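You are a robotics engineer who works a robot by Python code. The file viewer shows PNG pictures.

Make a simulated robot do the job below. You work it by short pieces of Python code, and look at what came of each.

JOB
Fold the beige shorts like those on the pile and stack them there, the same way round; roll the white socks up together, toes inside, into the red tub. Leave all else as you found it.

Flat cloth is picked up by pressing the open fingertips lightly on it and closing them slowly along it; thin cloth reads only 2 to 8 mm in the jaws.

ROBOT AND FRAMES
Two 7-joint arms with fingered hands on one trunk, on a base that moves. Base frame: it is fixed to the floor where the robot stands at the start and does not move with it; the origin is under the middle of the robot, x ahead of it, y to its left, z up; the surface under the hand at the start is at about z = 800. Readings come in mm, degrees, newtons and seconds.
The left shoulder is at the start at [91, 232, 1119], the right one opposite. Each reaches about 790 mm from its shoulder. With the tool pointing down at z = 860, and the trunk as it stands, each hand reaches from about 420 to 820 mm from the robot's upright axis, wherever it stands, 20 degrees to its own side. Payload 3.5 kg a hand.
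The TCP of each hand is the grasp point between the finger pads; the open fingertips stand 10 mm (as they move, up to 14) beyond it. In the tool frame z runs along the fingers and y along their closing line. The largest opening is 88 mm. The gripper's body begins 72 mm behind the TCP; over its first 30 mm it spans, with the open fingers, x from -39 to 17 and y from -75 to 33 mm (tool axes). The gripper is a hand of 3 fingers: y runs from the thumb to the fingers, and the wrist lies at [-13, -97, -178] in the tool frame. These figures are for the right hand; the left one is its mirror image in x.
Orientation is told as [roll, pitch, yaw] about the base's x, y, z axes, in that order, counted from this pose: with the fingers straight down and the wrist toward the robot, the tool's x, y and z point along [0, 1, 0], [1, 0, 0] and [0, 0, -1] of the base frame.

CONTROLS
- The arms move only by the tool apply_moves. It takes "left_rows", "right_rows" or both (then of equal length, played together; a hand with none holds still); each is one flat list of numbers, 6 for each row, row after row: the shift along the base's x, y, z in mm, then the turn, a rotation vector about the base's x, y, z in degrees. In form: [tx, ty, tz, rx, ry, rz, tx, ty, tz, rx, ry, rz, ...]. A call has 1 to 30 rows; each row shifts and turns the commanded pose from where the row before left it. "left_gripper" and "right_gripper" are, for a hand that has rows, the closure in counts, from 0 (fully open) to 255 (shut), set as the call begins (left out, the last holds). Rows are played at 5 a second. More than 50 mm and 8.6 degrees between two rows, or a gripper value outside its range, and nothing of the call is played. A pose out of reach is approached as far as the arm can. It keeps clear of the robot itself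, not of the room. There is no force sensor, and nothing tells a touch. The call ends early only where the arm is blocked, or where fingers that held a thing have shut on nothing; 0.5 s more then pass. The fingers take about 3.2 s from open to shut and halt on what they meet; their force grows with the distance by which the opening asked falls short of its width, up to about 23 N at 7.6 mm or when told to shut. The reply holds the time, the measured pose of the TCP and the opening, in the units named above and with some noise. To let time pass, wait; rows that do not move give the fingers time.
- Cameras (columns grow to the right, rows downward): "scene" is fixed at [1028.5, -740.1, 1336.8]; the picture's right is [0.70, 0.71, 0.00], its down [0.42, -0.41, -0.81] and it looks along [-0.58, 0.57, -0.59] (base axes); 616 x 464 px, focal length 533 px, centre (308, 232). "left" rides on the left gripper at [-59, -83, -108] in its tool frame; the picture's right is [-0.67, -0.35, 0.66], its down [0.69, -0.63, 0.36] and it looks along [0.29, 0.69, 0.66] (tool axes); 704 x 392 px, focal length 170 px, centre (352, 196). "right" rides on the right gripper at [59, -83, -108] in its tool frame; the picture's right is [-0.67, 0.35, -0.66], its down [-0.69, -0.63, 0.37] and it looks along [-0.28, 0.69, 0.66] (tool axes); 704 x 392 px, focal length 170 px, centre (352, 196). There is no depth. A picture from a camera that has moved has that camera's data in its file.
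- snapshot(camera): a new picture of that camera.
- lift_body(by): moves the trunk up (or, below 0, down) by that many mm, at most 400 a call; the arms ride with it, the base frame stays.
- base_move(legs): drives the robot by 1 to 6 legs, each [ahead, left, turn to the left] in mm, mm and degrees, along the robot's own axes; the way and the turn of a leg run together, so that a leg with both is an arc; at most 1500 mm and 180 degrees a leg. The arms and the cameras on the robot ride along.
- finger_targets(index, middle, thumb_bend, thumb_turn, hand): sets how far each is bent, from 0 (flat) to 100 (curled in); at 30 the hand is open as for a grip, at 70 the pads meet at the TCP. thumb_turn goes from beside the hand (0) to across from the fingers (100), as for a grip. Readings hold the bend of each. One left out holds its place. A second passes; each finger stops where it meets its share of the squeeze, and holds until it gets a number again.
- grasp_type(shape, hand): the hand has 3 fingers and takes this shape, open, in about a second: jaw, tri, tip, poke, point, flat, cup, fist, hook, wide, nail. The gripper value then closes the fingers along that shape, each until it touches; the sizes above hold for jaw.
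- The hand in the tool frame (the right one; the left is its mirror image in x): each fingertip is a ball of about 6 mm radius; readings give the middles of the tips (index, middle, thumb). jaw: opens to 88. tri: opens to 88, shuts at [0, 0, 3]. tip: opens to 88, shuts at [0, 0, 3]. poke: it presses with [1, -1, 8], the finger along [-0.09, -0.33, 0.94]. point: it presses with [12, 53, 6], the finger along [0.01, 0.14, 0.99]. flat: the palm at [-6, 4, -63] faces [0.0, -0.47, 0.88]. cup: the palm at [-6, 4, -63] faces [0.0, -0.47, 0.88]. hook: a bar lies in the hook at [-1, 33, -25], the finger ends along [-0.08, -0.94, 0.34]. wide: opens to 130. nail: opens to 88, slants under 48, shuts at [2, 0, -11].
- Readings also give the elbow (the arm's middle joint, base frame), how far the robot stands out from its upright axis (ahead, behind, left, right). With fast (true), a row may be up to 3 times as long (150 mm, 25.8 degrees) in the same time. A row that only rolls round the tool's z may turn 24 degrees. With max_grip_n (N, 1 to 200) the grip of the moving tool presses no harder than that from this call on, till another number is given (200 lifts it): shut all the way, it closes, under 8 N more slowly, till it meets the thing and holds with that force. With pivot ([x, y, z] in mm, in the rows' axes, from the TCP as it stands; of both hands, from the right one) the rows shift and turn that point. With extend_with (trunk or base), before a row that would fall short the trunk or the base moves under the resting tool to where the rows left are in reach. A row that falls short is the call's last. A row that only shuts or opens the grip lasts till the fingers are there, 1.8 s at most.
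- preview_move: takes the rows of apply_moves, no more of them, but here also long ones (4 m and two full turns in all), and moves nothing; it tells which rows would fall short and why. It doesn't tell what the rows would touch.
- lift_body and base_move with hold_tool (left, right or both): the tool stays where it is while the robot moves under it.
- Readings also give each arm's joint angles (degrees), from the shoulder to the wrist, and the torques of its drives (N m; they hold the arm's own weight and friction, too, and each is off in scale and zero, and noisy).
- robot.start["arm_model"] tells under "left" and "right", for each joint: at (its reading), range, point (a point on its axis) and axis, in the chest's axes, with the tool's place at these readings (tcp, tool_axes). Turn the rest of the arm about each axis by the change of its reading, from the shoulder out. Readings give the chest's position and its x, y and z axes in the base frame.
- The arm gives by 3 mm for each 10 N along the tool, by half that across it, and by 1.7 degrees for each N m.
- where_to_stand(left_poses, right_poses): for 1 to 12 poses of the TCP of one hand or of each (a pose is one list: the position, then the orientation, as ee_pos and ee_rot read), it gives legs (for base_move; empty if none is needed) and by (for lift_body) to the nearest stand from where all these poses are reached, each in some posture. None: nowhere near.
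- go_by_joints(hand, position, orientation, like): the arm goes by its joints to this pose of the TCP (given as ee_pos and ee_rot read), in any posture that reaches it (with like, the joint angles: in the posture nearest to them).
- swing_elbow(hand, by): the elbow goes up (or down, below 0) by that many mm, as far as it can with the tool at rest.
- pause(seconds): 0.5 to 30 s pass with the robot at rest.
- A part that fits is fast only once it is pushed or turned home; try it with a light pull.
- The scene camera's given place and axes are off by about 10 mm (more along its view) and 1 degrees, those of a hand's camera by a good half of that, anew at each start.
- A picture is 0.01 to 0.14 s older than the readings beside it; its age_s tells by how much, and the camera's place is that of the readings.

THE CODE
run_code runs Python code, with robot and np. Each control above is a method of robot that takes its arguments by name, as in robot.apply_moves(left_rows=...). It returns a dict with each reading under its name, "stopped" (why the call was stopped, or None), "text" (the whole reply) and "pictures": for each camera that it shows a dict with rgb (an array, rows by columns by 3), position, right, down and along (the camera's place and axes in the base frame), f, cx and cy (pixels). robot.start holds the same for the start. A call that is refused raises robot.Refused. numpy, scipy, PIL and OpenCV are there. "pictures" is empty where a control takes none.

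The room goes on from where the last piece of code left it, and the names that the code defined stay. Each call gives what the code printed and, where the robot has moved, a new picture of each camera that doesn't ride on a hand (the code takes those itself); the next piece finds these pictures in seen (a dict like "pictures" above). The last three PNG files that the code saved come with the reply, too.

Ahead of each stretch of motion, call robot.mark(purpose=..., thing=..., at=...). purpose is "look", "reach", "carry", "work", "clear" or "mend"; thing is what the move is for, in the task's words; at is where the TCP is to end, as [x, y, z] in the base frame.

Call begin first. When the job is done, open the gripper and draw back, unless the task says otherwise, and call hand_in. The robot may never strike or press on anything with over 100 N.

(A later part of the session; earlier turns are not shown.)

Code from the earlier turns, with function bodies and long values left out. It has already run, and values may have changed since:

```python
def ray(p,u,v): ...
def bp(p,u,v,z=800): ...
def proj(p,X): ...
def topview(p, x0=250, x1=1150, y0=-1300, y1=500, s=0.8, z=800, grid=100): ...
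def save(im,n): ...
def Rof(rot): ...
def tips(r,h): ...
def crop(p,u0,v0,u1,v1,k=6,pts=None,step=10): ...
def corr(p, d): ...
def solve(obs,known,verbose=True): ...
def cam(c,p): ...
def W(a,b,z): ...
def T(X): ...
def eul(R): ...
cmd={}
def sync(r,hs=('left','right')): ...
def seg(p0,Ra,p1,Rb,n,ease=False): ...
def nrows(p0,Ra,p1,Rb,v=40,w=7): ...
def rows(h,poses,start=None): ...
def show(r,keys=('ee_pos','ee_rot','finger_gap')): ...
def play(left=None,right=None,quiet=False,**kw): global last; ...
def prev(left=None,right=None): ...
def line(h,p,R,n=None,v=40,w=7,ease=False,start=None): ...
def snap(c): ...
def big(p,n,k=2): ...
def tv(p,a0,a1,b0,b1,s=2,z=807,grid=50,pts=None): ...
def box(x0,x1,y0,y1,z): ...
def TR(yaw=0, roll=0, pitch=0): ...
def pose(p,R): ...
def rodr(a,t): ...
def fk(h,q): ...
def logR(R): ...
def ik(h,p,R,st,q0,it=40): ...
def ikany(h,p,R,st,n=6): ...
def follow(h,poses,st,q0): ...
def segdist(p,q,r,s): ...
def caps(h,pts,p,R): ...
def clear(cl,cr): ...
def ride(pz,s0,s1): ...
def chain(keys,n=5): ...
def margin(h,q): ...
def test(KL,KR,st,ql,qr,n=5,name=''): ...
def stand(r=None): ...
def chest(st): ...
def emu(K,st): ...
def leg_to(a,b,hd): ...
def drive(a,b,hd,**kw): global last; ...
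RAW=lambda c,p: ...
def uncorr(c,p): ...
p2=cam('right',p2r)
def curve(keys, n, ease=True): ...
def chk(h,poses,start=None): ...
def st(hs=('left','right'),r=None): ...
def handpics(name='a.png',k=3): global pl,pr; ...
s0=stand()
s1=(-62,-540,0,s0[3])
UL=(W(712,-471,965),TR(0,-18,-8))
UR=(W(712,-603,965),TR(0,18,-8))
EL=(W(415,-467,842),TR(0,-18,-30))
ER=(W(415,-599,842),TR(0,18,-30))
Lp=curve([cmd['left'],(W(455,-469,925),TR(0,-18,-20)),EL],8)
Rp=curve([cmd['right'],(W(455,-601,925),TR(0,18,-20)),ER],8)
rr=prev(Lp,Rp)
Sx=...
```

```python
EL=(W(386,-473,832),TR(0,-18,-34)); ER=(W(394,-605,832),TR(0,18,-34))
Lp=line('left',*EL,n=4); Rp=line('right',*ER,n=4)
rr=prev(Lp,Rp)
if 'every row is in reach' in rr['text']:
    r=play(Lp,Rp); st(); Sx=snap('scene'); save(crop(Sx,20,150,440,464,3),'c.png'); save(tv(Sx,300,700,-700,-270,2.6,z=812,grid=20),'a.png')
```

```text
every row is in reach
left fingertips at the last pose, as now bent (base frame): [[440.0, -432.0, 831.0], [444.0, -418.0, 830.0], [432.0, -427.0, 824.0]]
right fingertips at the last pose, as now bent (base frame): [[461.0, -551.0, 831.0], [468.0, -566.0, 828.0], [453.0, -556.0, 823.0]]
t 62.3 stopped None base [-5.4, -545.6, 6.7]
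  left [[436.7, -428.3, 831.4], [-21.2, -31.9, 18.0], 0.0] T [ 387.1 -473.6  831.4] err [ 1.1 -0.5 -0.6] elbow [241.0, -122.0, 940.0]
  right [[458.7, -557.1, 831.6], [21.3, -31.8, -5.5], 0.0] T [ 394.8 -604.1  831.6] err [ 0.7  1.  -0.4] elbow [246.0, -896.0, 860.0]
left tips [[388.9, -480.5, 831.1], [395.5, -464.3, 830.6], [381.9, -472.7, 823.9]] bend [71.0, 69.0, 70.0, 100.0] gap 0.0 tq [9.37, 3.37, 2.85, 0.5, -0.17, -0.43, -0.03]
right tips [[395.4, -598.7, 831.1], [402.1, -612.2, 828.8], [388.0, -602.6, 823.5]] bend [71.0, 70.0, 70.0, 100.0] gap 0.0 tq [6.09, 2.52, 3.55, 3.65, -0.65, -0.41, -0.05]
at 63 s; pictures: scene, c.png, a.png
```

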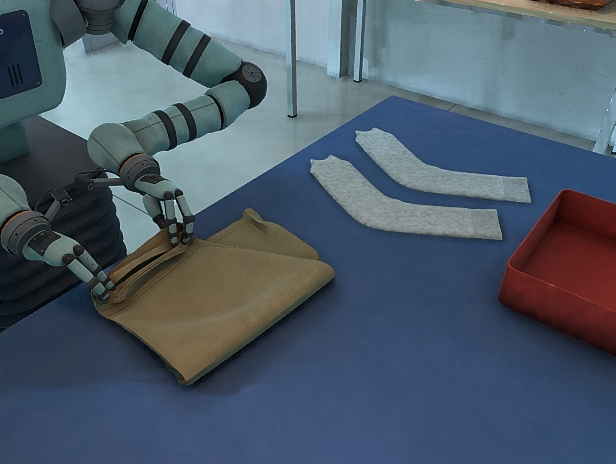

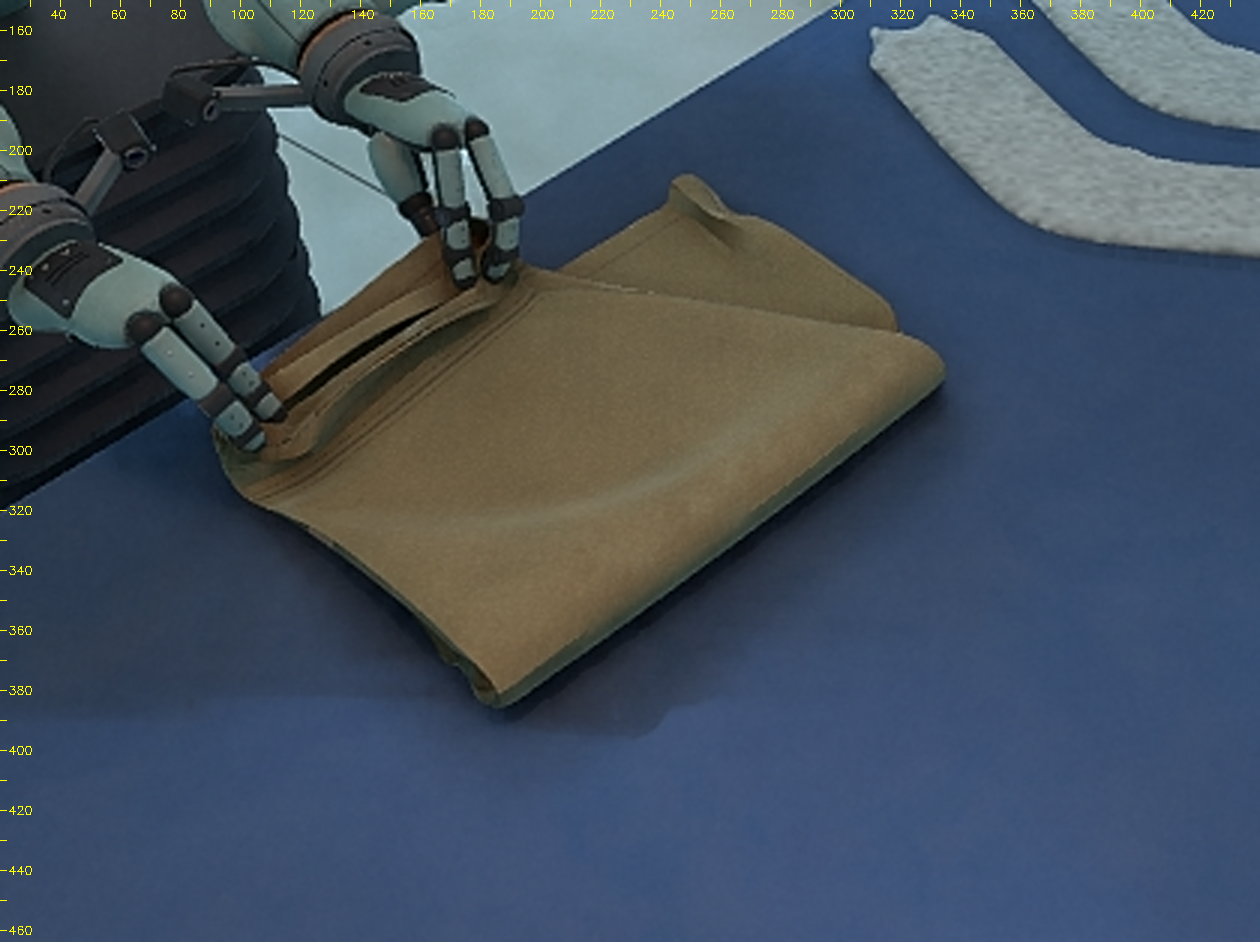

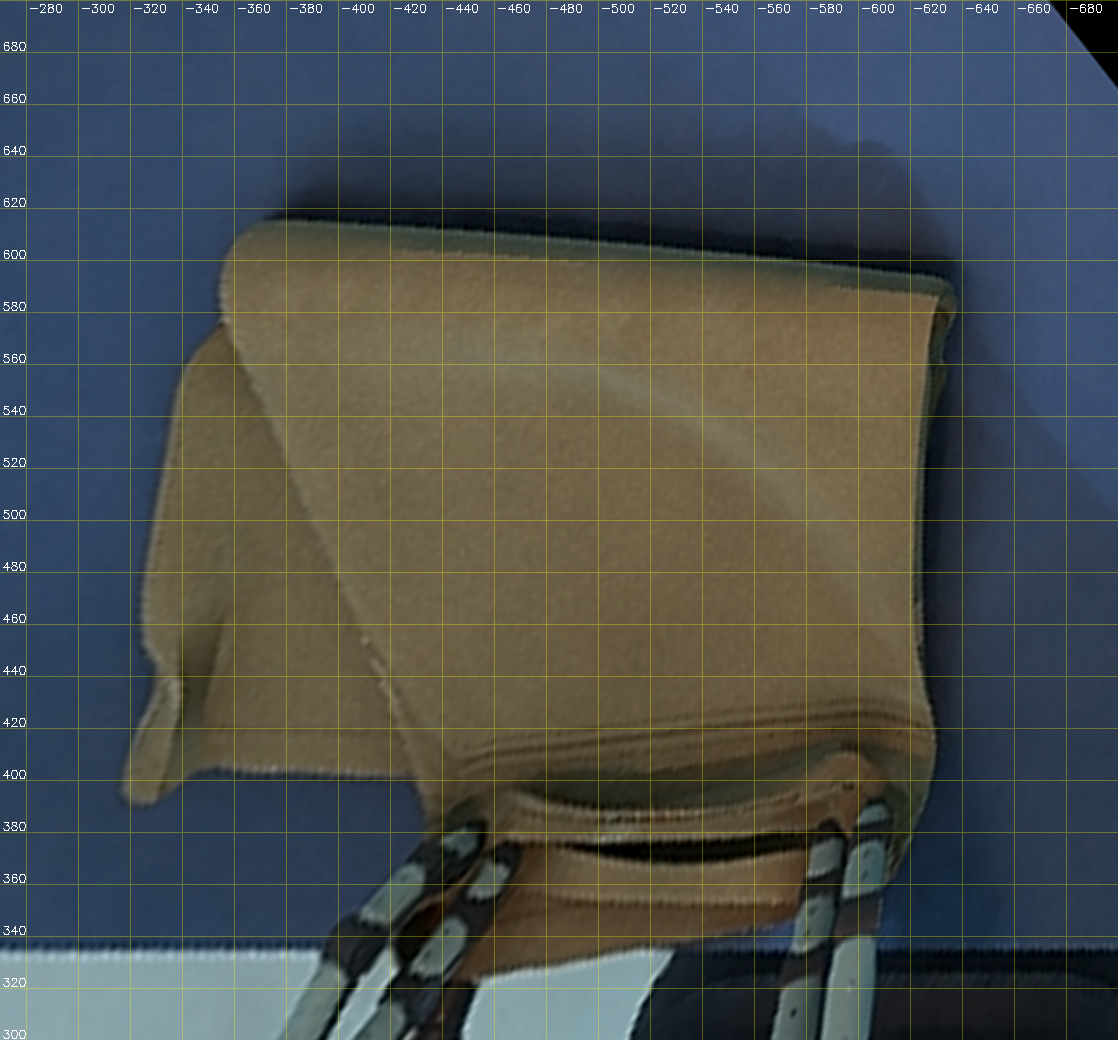

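```python
ims=[robot.snapshot(camera='scene')['pictures']['scene']['rgb'].astype(float) for _ in range(4)]
Sx['rgb']=np.clip(np.mean(ims,0)*1.4,0,255).astype('uint8')
save(crop(Sx,70,250,230,400,7),'a.png')
pl=snap('left');pr=snap('right')
for p in (pl,pr): p['rgb']=np.clip(p['rgb']*1.6,0,255).astype('uint8')
big(pl,'b.png');big(pr,'c.png')
for u,v,z in [(170,372,805),(186,386,802),(185,381,820),(105,317,825),(115,321,820),(92,297,835)]: print(T(bp(Sx,u,v,z)))
```

```text
[ 554.37 -631.26  805.  ]
[ 583.59 -631.71  802.  ]
[ 589.55 -635.19  820.  ]
[ 431.96 -634.03  825.  ]
[ 443.52 -628.03  820.  ]
[ 396.52 -627.13  835.  ]
at 66 s; pictures: a.png, b.png, c.png
```

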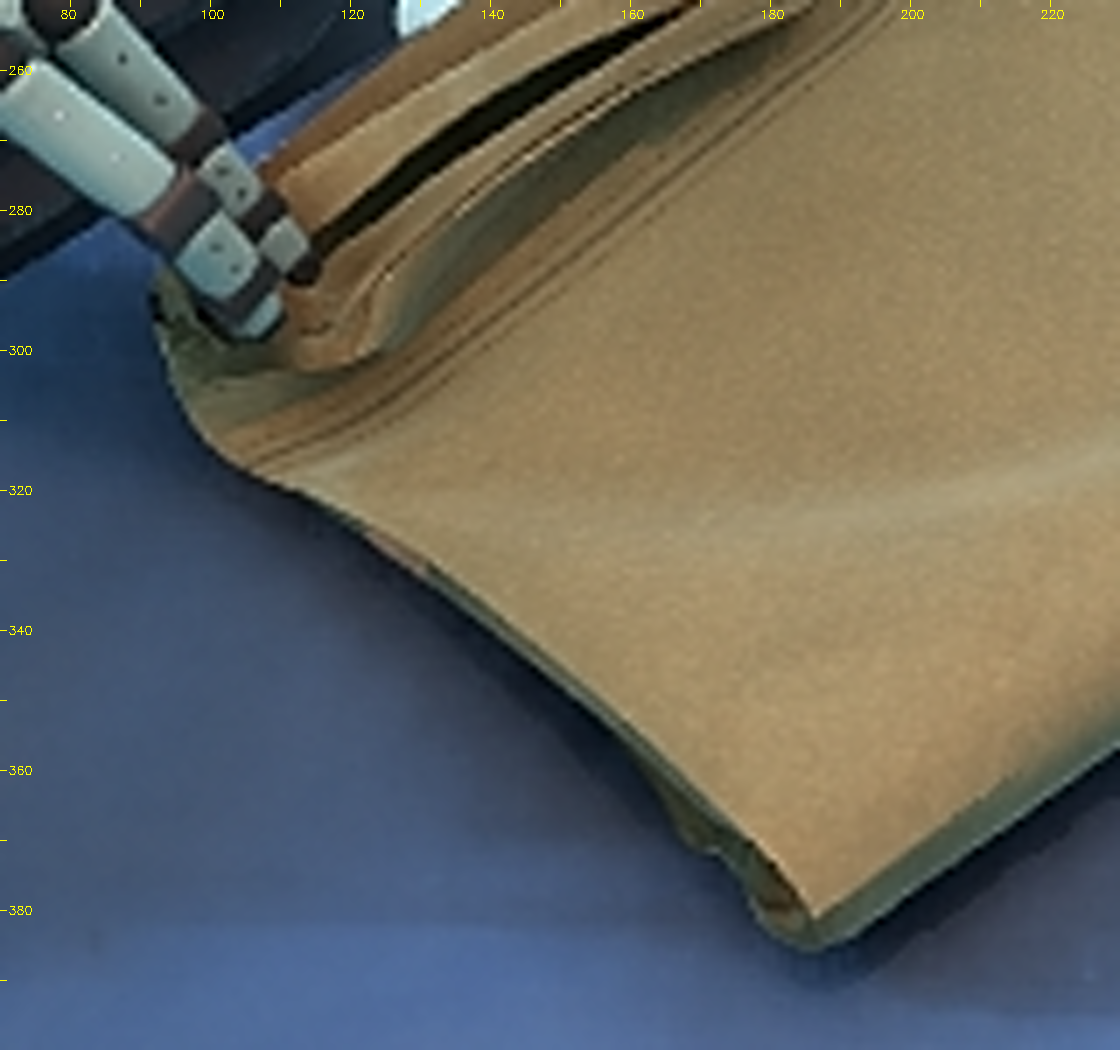

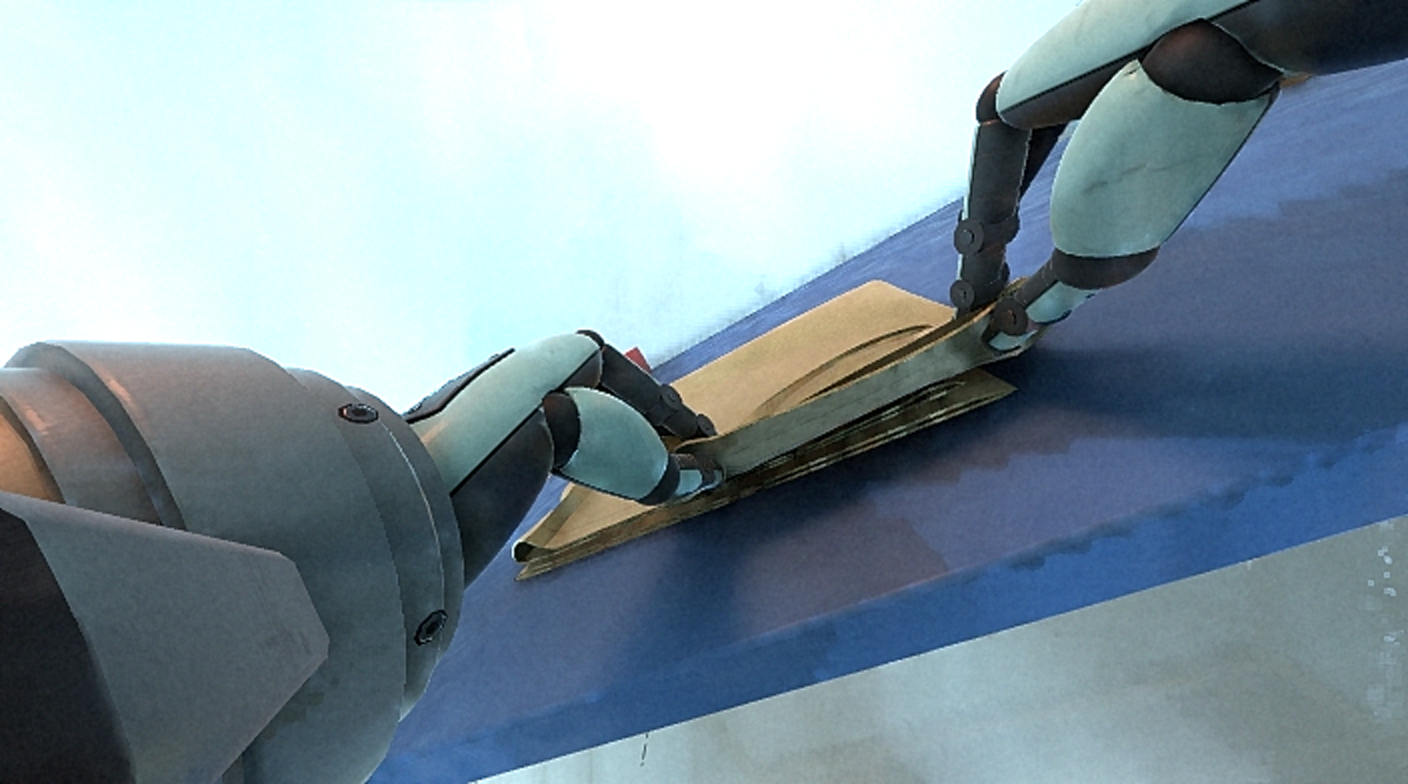

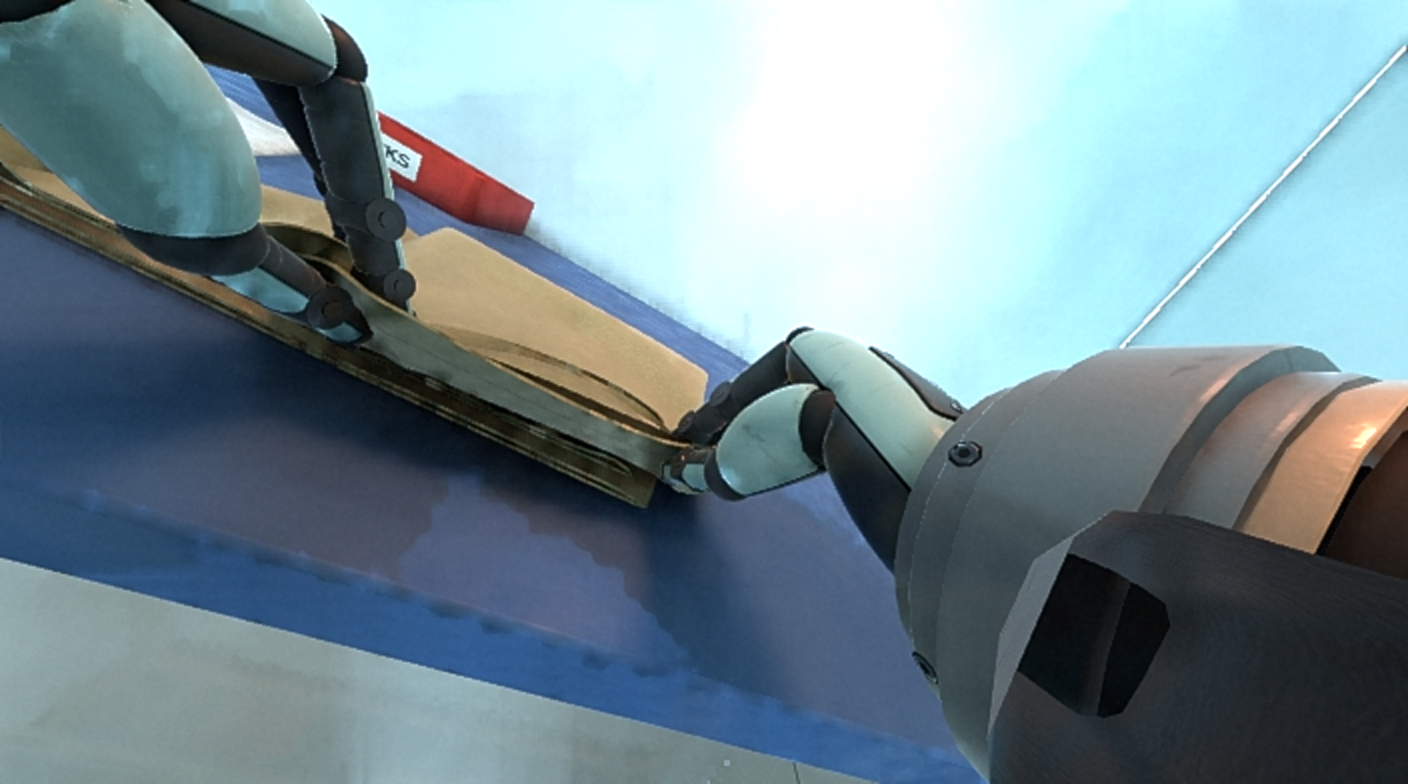

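```python
def tri(*obs_):
    A=np.zeros((3,3));b=np.zeros(3)
    for p,u,v in obs_:
        d=ray(p,u,v); d/=np.linalg.norm(d); M=np.eye(3)-np.outer(d,d); A+=M; b+=M@p['position']
    X=np.linalg.solve(A,b); return T(X).round(1),[ (proj(p,X)[0]-[u,v]).round(1).tolist() for p,u,v in obs_]
print('hem right corner',tri((pl,508,194),(pr,323,253)))
robot.mark(purpose='reach',thing='legs of the beige shorts, to hold them down',at=[float(x) for x in W(462,-352,814)])
L1=line('left',W(368,-473,836),TR(0,-18,-28),n=4)
rr=prev(L1)
r=play(L1,left_gripper=195); st(['left'])
Lp=curve([cmd['left'],(W(350,-470,885),TR(0,-15,-15)),(W(455,-355,905),TR(0,-5,0)),(W(462,-352,830),TR(0,0,0))],13)
print(chk('left',Lp)); rr=prev(Lp)
if 'every row is in reach' in rr['text']:
    r=play(Lp,left_gripper=60); st(['left']); Sx=snap('scene'); save(crop(Sx,20,150,440,464,3),'c.png'); handpics()
```

```text
hem right corner (array([ 381.3, -598. ,  806.3]), [[-0.6, -0.6], [-0.2, 0.7]])
every row is in reach
left fingertips at the last pose, as now bent (base frame): [[421.0, -436.0, 835.0], [426.0, -419.0, 833.0], [414.0, -429.0, 828.0]]
t 67.4 stopped None base [-5.4, -545.6, 6.7]
  left [[419.2, -430.2, 835.1], [-20.3, -26.3, 15.6], 25.2] T [ 369.5 -473.6  835.1] err [ 1.5 -0.4 -0.9] elbow [237.0, -116.0, 943.0]
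  right [[458.9, -557.6, 831.1], [21.2, -31.8, -5.5], 0.0] T [ 394.9 -604.6  831.1] err [ 0.9  0.5 -0.9] elbow [246.0, -896.0, 860.0]
left tips [[389.0, -475.0, 844.1], [386.3, -462.8, 837.3], [355.2, -476.2, 826.3]] bend [57.0, 60.0, 60.0, 100.0] gap 25.2 tq [9.87, 2.9, 3.0, 0.76, -0.27, -0.16, 0.1]
(13, np.float64(22.2), np.float64(3.9))
every row is in reach
left fingertips at the last pose, as now bent (base frame): [[516.0, -301.0, 827.0], [512.0, -288.0, 827.0], [492.0, -301.0, 829.0]]
t 71.0 stopped None base [-5.4, -545.6, 6.7]
  left [[499.3, -298.8, 828.8], [-0.2, 0.1, 6.5], 67.9] T [ 463.5 -351.8  828.8] err [ 1.5  0.4 -1.2] elbow [238.0, -62.0, 1050.0]
  right [[458.8, -557.3, 831.2], [21.2, -31.9, -5.5], 0.0] T [ 394.9 -604.3  831.2] err [ 0.8  0.8 -0.8] elbow [245.0, -897.0, 860.0]
left tips [[502.6, -356.3, 825.3], [503.7, -342.1, 826.0], [422.7, -352.0, 826.3]] bend [39.0, 39.0, 39.0, 99.0] gap 67.9 tq [11.97, 5.03, 4.26, -1.36, -0.2, -0.02, 0.09]
at 71 s; pictures: scene, c.png, a.png
```

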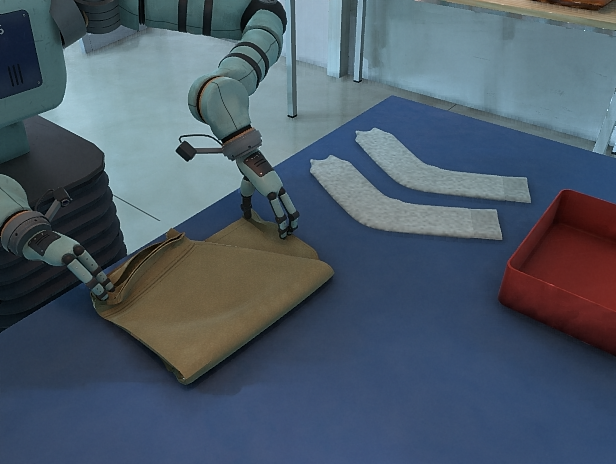

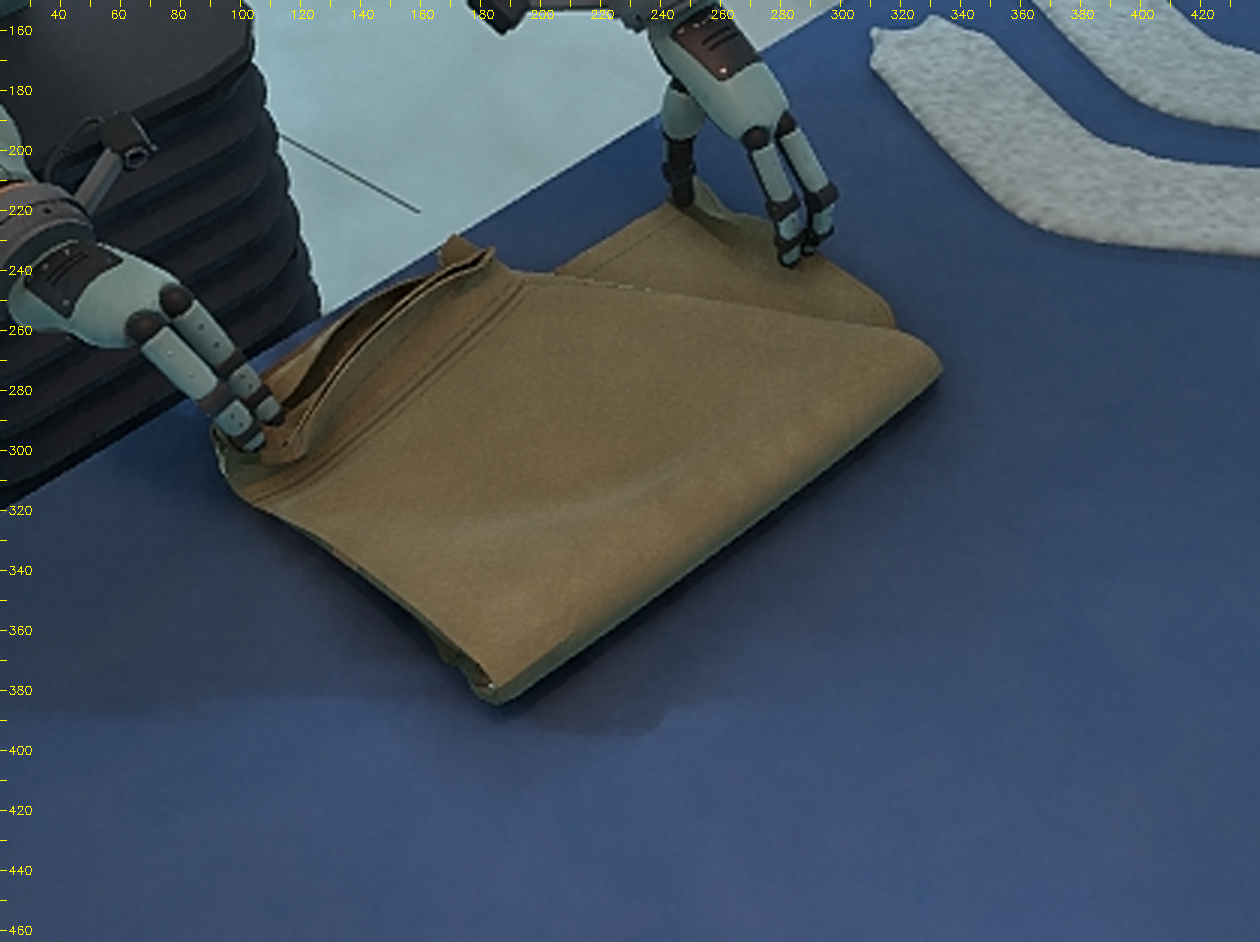

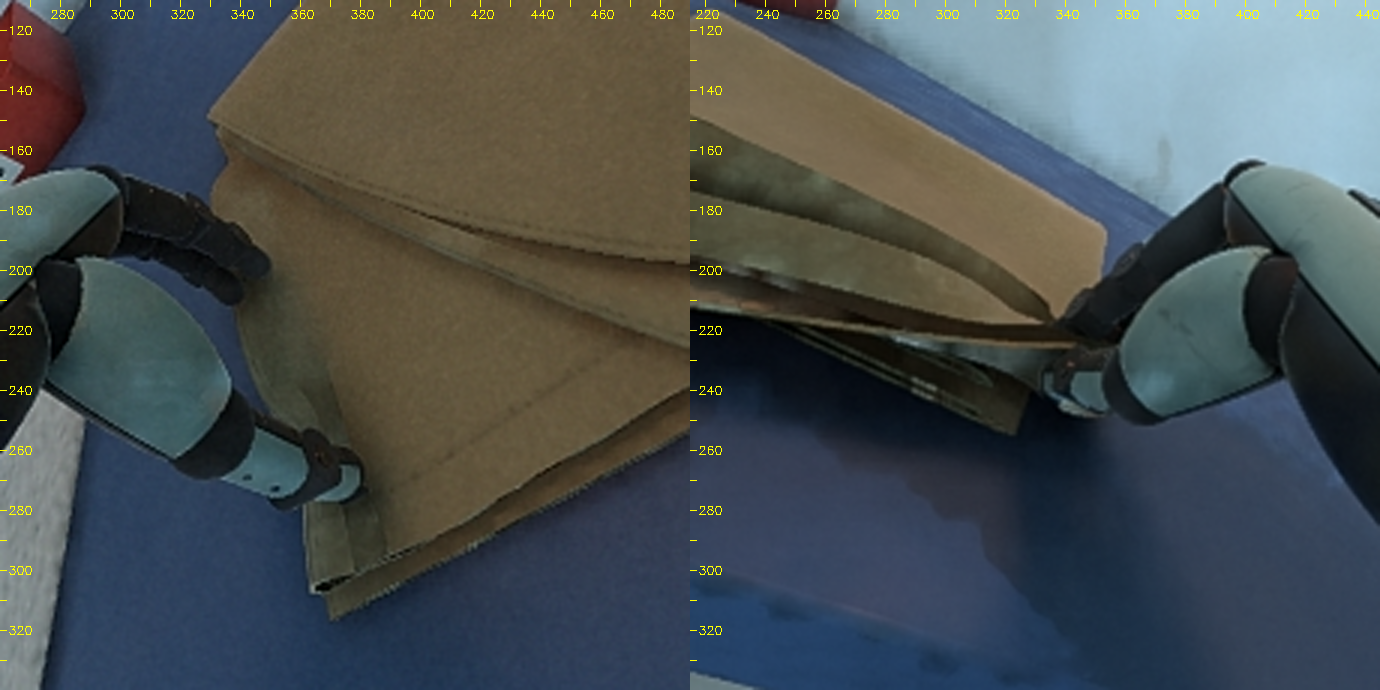

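```python
robot.mark(purpose='work',thing='draw the waist of the beige shorts past the hems, as on the pile',at=[float(x) for x in W(350,-607,836)])
r=play(line('left',W(461,-346,814.5),TR(0,0,0),n=3)); st(['left'])
Rp=curve([cmd['right'],(W(375,-606,848),TR(0,18,-28)),(W(350,-607,836),TR(0,18,-22))],6)
rr=prev(right=Rp)
if 'every row is in reach' in rr['text']:
    r=play(right=Rp); st(); Sx=snap('scene'); save(crop(Sx,20,150,440,464,3),'c.png'); save(tv(Sx,300,700,-700,-270,2.6,z=812,grid=20),'b.png'); handpics()
```

```text
t 71.9 stopped None base [-5.4, -545.6, 6.7]
  left [[497.3, -293.6, 814.4], [-0.3, 0.1, 6.4], 68.2] T [ 462.1 -346.4  814.4] err [ 1.1 -0.3 -0.1] elbow [233.0, -60.0, 1043.0]
  right [[458.9, -557.4, 831.2], [21.2, -31.9, -5.5], 0.0] T [ 395.  -604.4  831.2] err [ 0.9  0.7 -0.8] elbow [245.0, -897.0, 860.0]
left tips [[502.8, -350.8, 812.3], [502.3, -336.7, 811.6], [421.9, -345.8, 812.1]] bend [39.0, 39.0, 39.0, 99.0] gap 68.2 tq [11.17, 5.75, 3.91, -1.42, -0.04, 0.02, 0.12]
every row is in reach
right fingertips at the last pose, as now bent (base frame): [[418.0, -560.0, 834.0], [424.0, -574.0, 831.0], [408.0, -566.0, 828.0]]
t 73.6 stopped None base [-5.4, -545.6, 6.7]
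  left [[496.8, -293.1, 814.0], [-0.3, 0.1, 6.5], 68.2] T [ 461.6 -345.8  814. ] err [ 0.6  0.2 -0.5] elbow [233.0, -60.0, 1043.0]
  right [[415.5, -565.0, 835.5], [19.2, -21.0, -0.9], 0.0] T [ 351.  -607.2  835.5] err [ 1.  -0.1 -0.5] elbow [230.0, -900.0, 854.0]
left tips [[501.6, -350.7, 810.7], [501.8, -336.1, 811.2], [421.4, -345.3, 811.7]] bend [39.0, 39.0, 39.0, 99.0] gap 68.2 tq [11.78, 5.25, 3.9, -1.62, -0.07, 0.06, 0.11]
right tips [[352.7, -602.9, 834.4], [356.5, -616.8, 831.6], [341.7, -606.7, 828.3]] bend [71.0, 70.0, 70.0, 100.0] gap 0.0 tq [6.52, 0.81, 3.1, 4.13, -0.25, -0.02, -0.05]
at 74 s; pictures: scene, c.png, b.png, a.png
```

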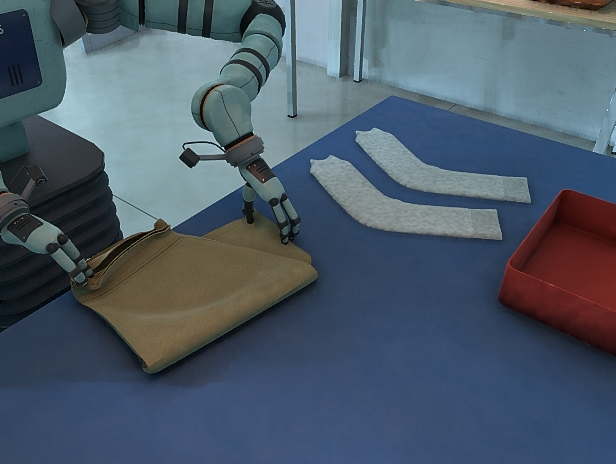

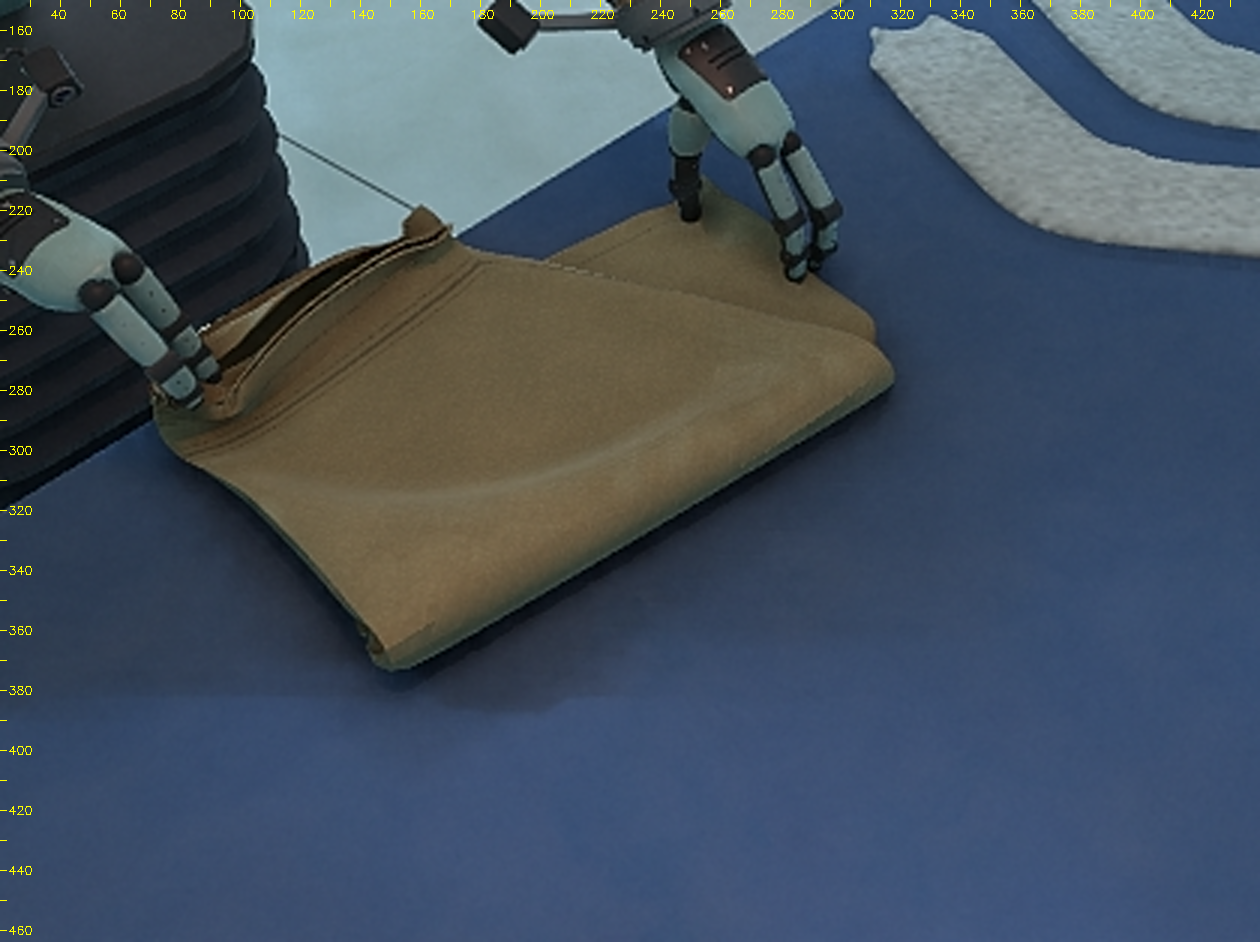

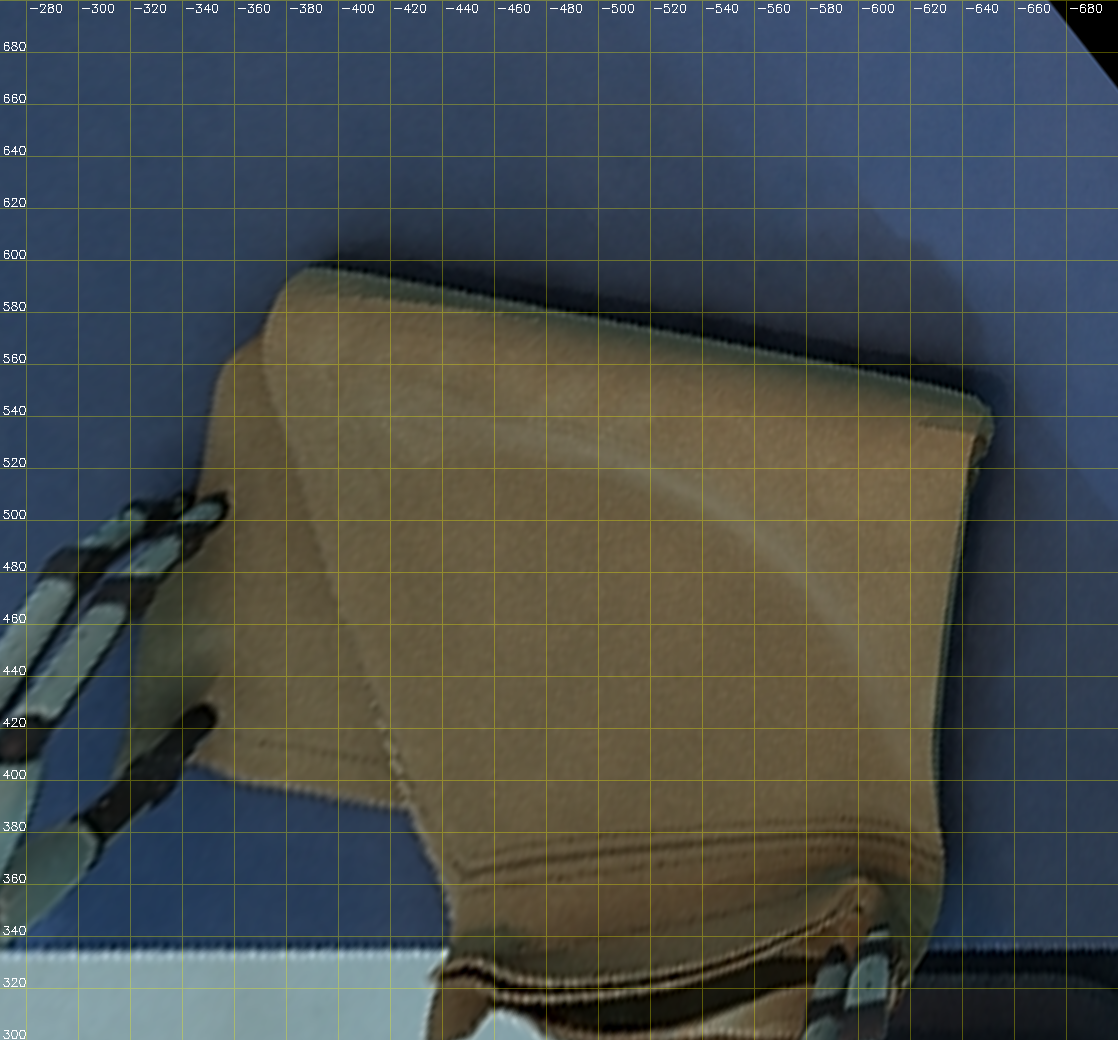

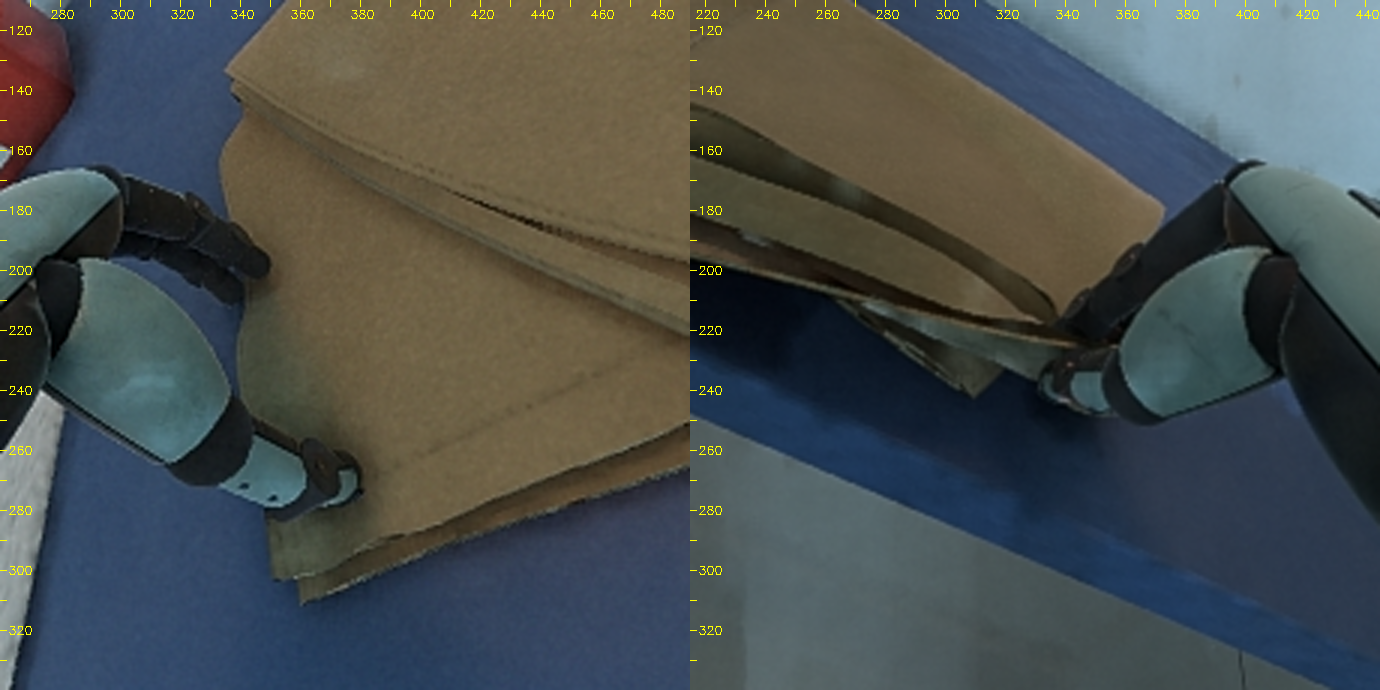

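```python
def avg(c,n=3,g=1.0):
    ps=[snap(c) for _ in range(n)]; p=dict(ps[0]); p['rgb']=np.clip(np.mean([q['rgb'].astype(float) for q in ps],0)*g,0,255).astype('uint8'); return p
pl=avg('left',g=1.5); pr=avg('right',g=1.5); Sx=avg('scene',g=1.3)
save(crop(pl,300,0,704,330,3),'a.png'); save(crop(pr,60,60,420,300,4),'b.png'); save(crop(Sx,50,190,340,390,5),'c.png')
```

```text
at 74 s; pictures: a.png, b.png, c.png
```

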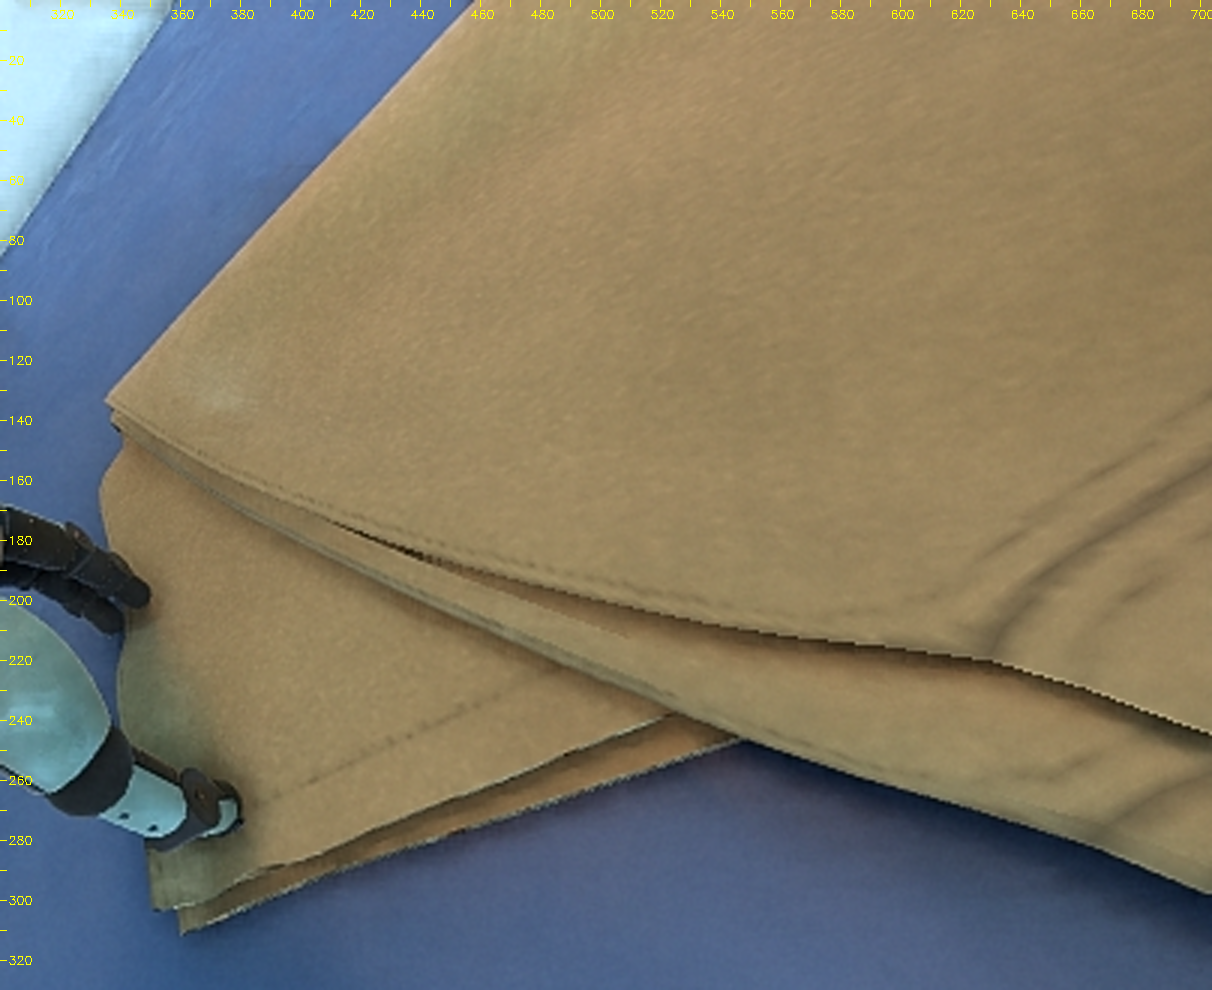

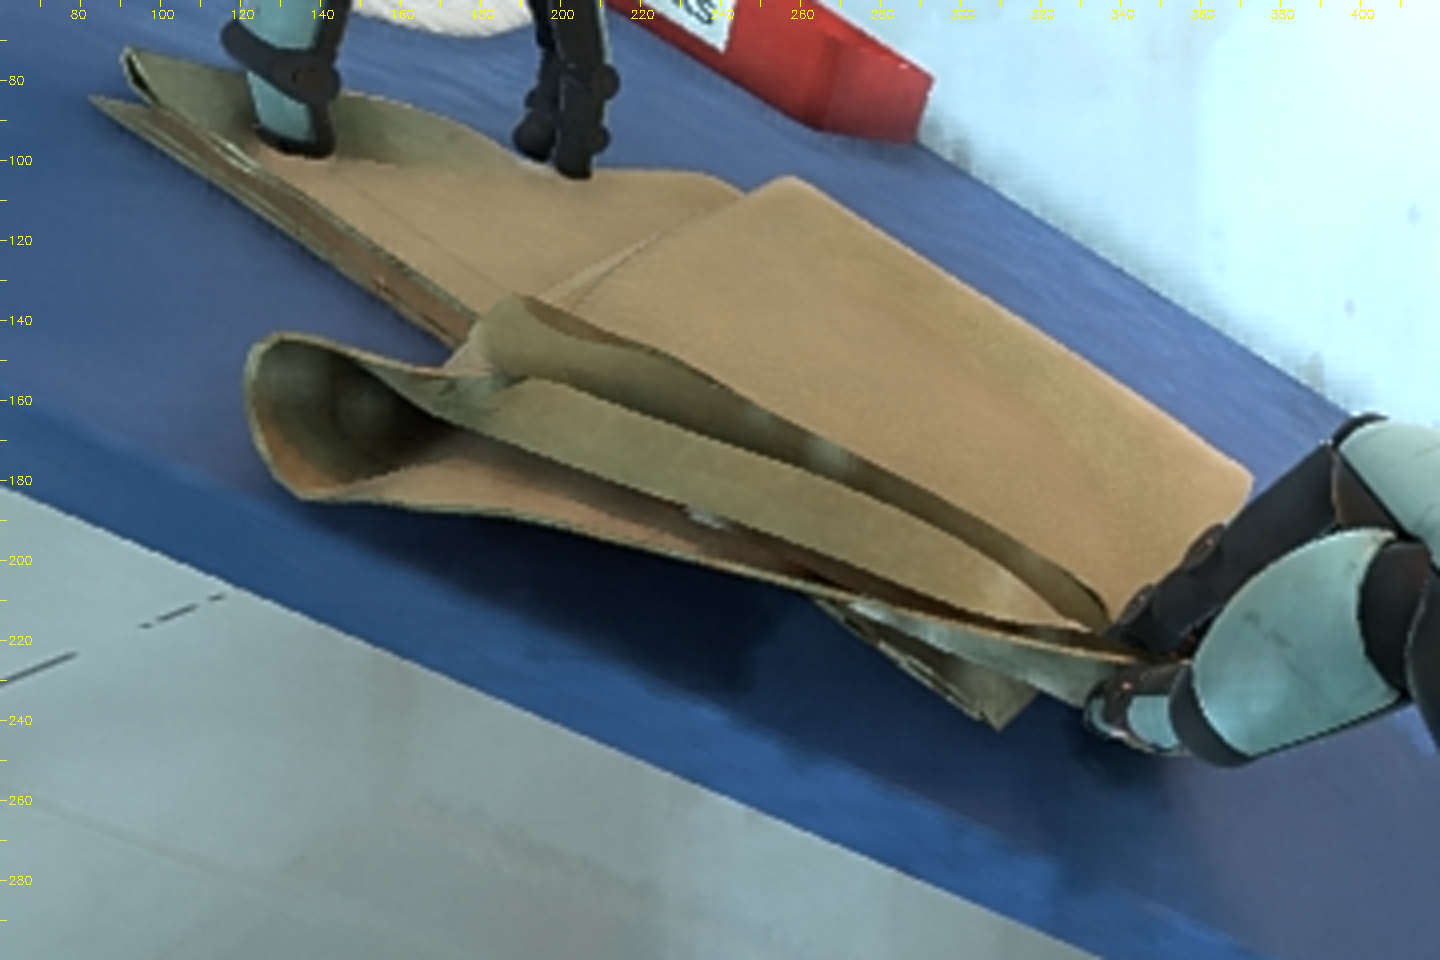

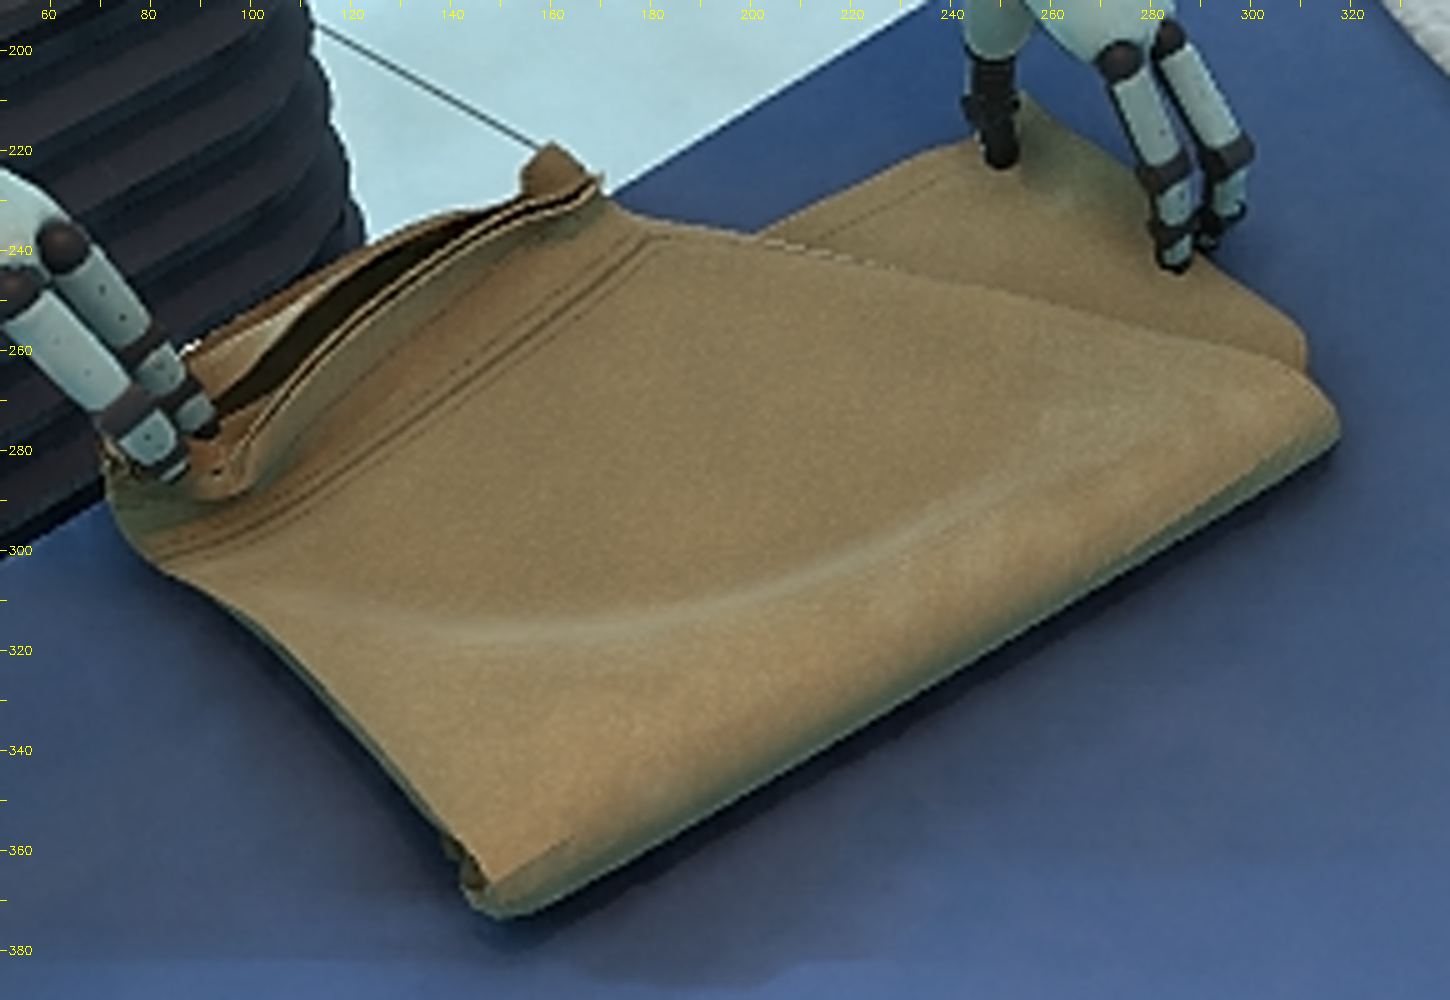

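```python
print('seam left',tri((Sx,180,237),(pl,630,219)))
print('hem right',T(bp(pr,310,242,803)),'hem left',tri((pr,82,84),(pl,360,311)))
print('crease right top',tri((Sx,147,364),(pr,372,178)))
print('crease left top',tri((Sx,308,264),(pr,257,104),(pl,335,134)))
print('waist left inner',tri((Sx,160,219),(pr,128,144)),'outer',tri((Sx,169,226),(pr,190,134)))
print('inner seam left',T(bp(pl,662,281,815)))
print('seam right',T(bp(Sx,82,302,820)))
```

```text
seam left (array([ 374.2, -455.8,  822.6]), [[0.2, -0.0], [1.4, 0.0]])
hem right [ 349.12 -588.97  803.  ] hem left (array([ 407.1, -313.8,  802.2]), [[-2.7, -1.1], [0.6, -2.1]])
crease right top (array([ 542.1, -649. ,  829.6]), [[1.4, -0.9], [0.7, 0.7]])
crease left top (array([ 579.5, -388.6,  829.9]), [[0.2, -0.2], [0.3, -0.3], [0.6, 0.5]])
waist left inner (array([ 326.1, -454.6,  834.7]), [[-0.2, 0.5], [-1.4, -1.4]]) outer (array([ 359.5, -462.5,  841.1]), [[-0.1, 0.2], [-0.4, -0.5]])
inner seam left [ 357.06 -445.59  815.  ]
seam right [ 377.8  -634.58  820.  ]
at 74 s; pictures: none, as the robot has not moved
```

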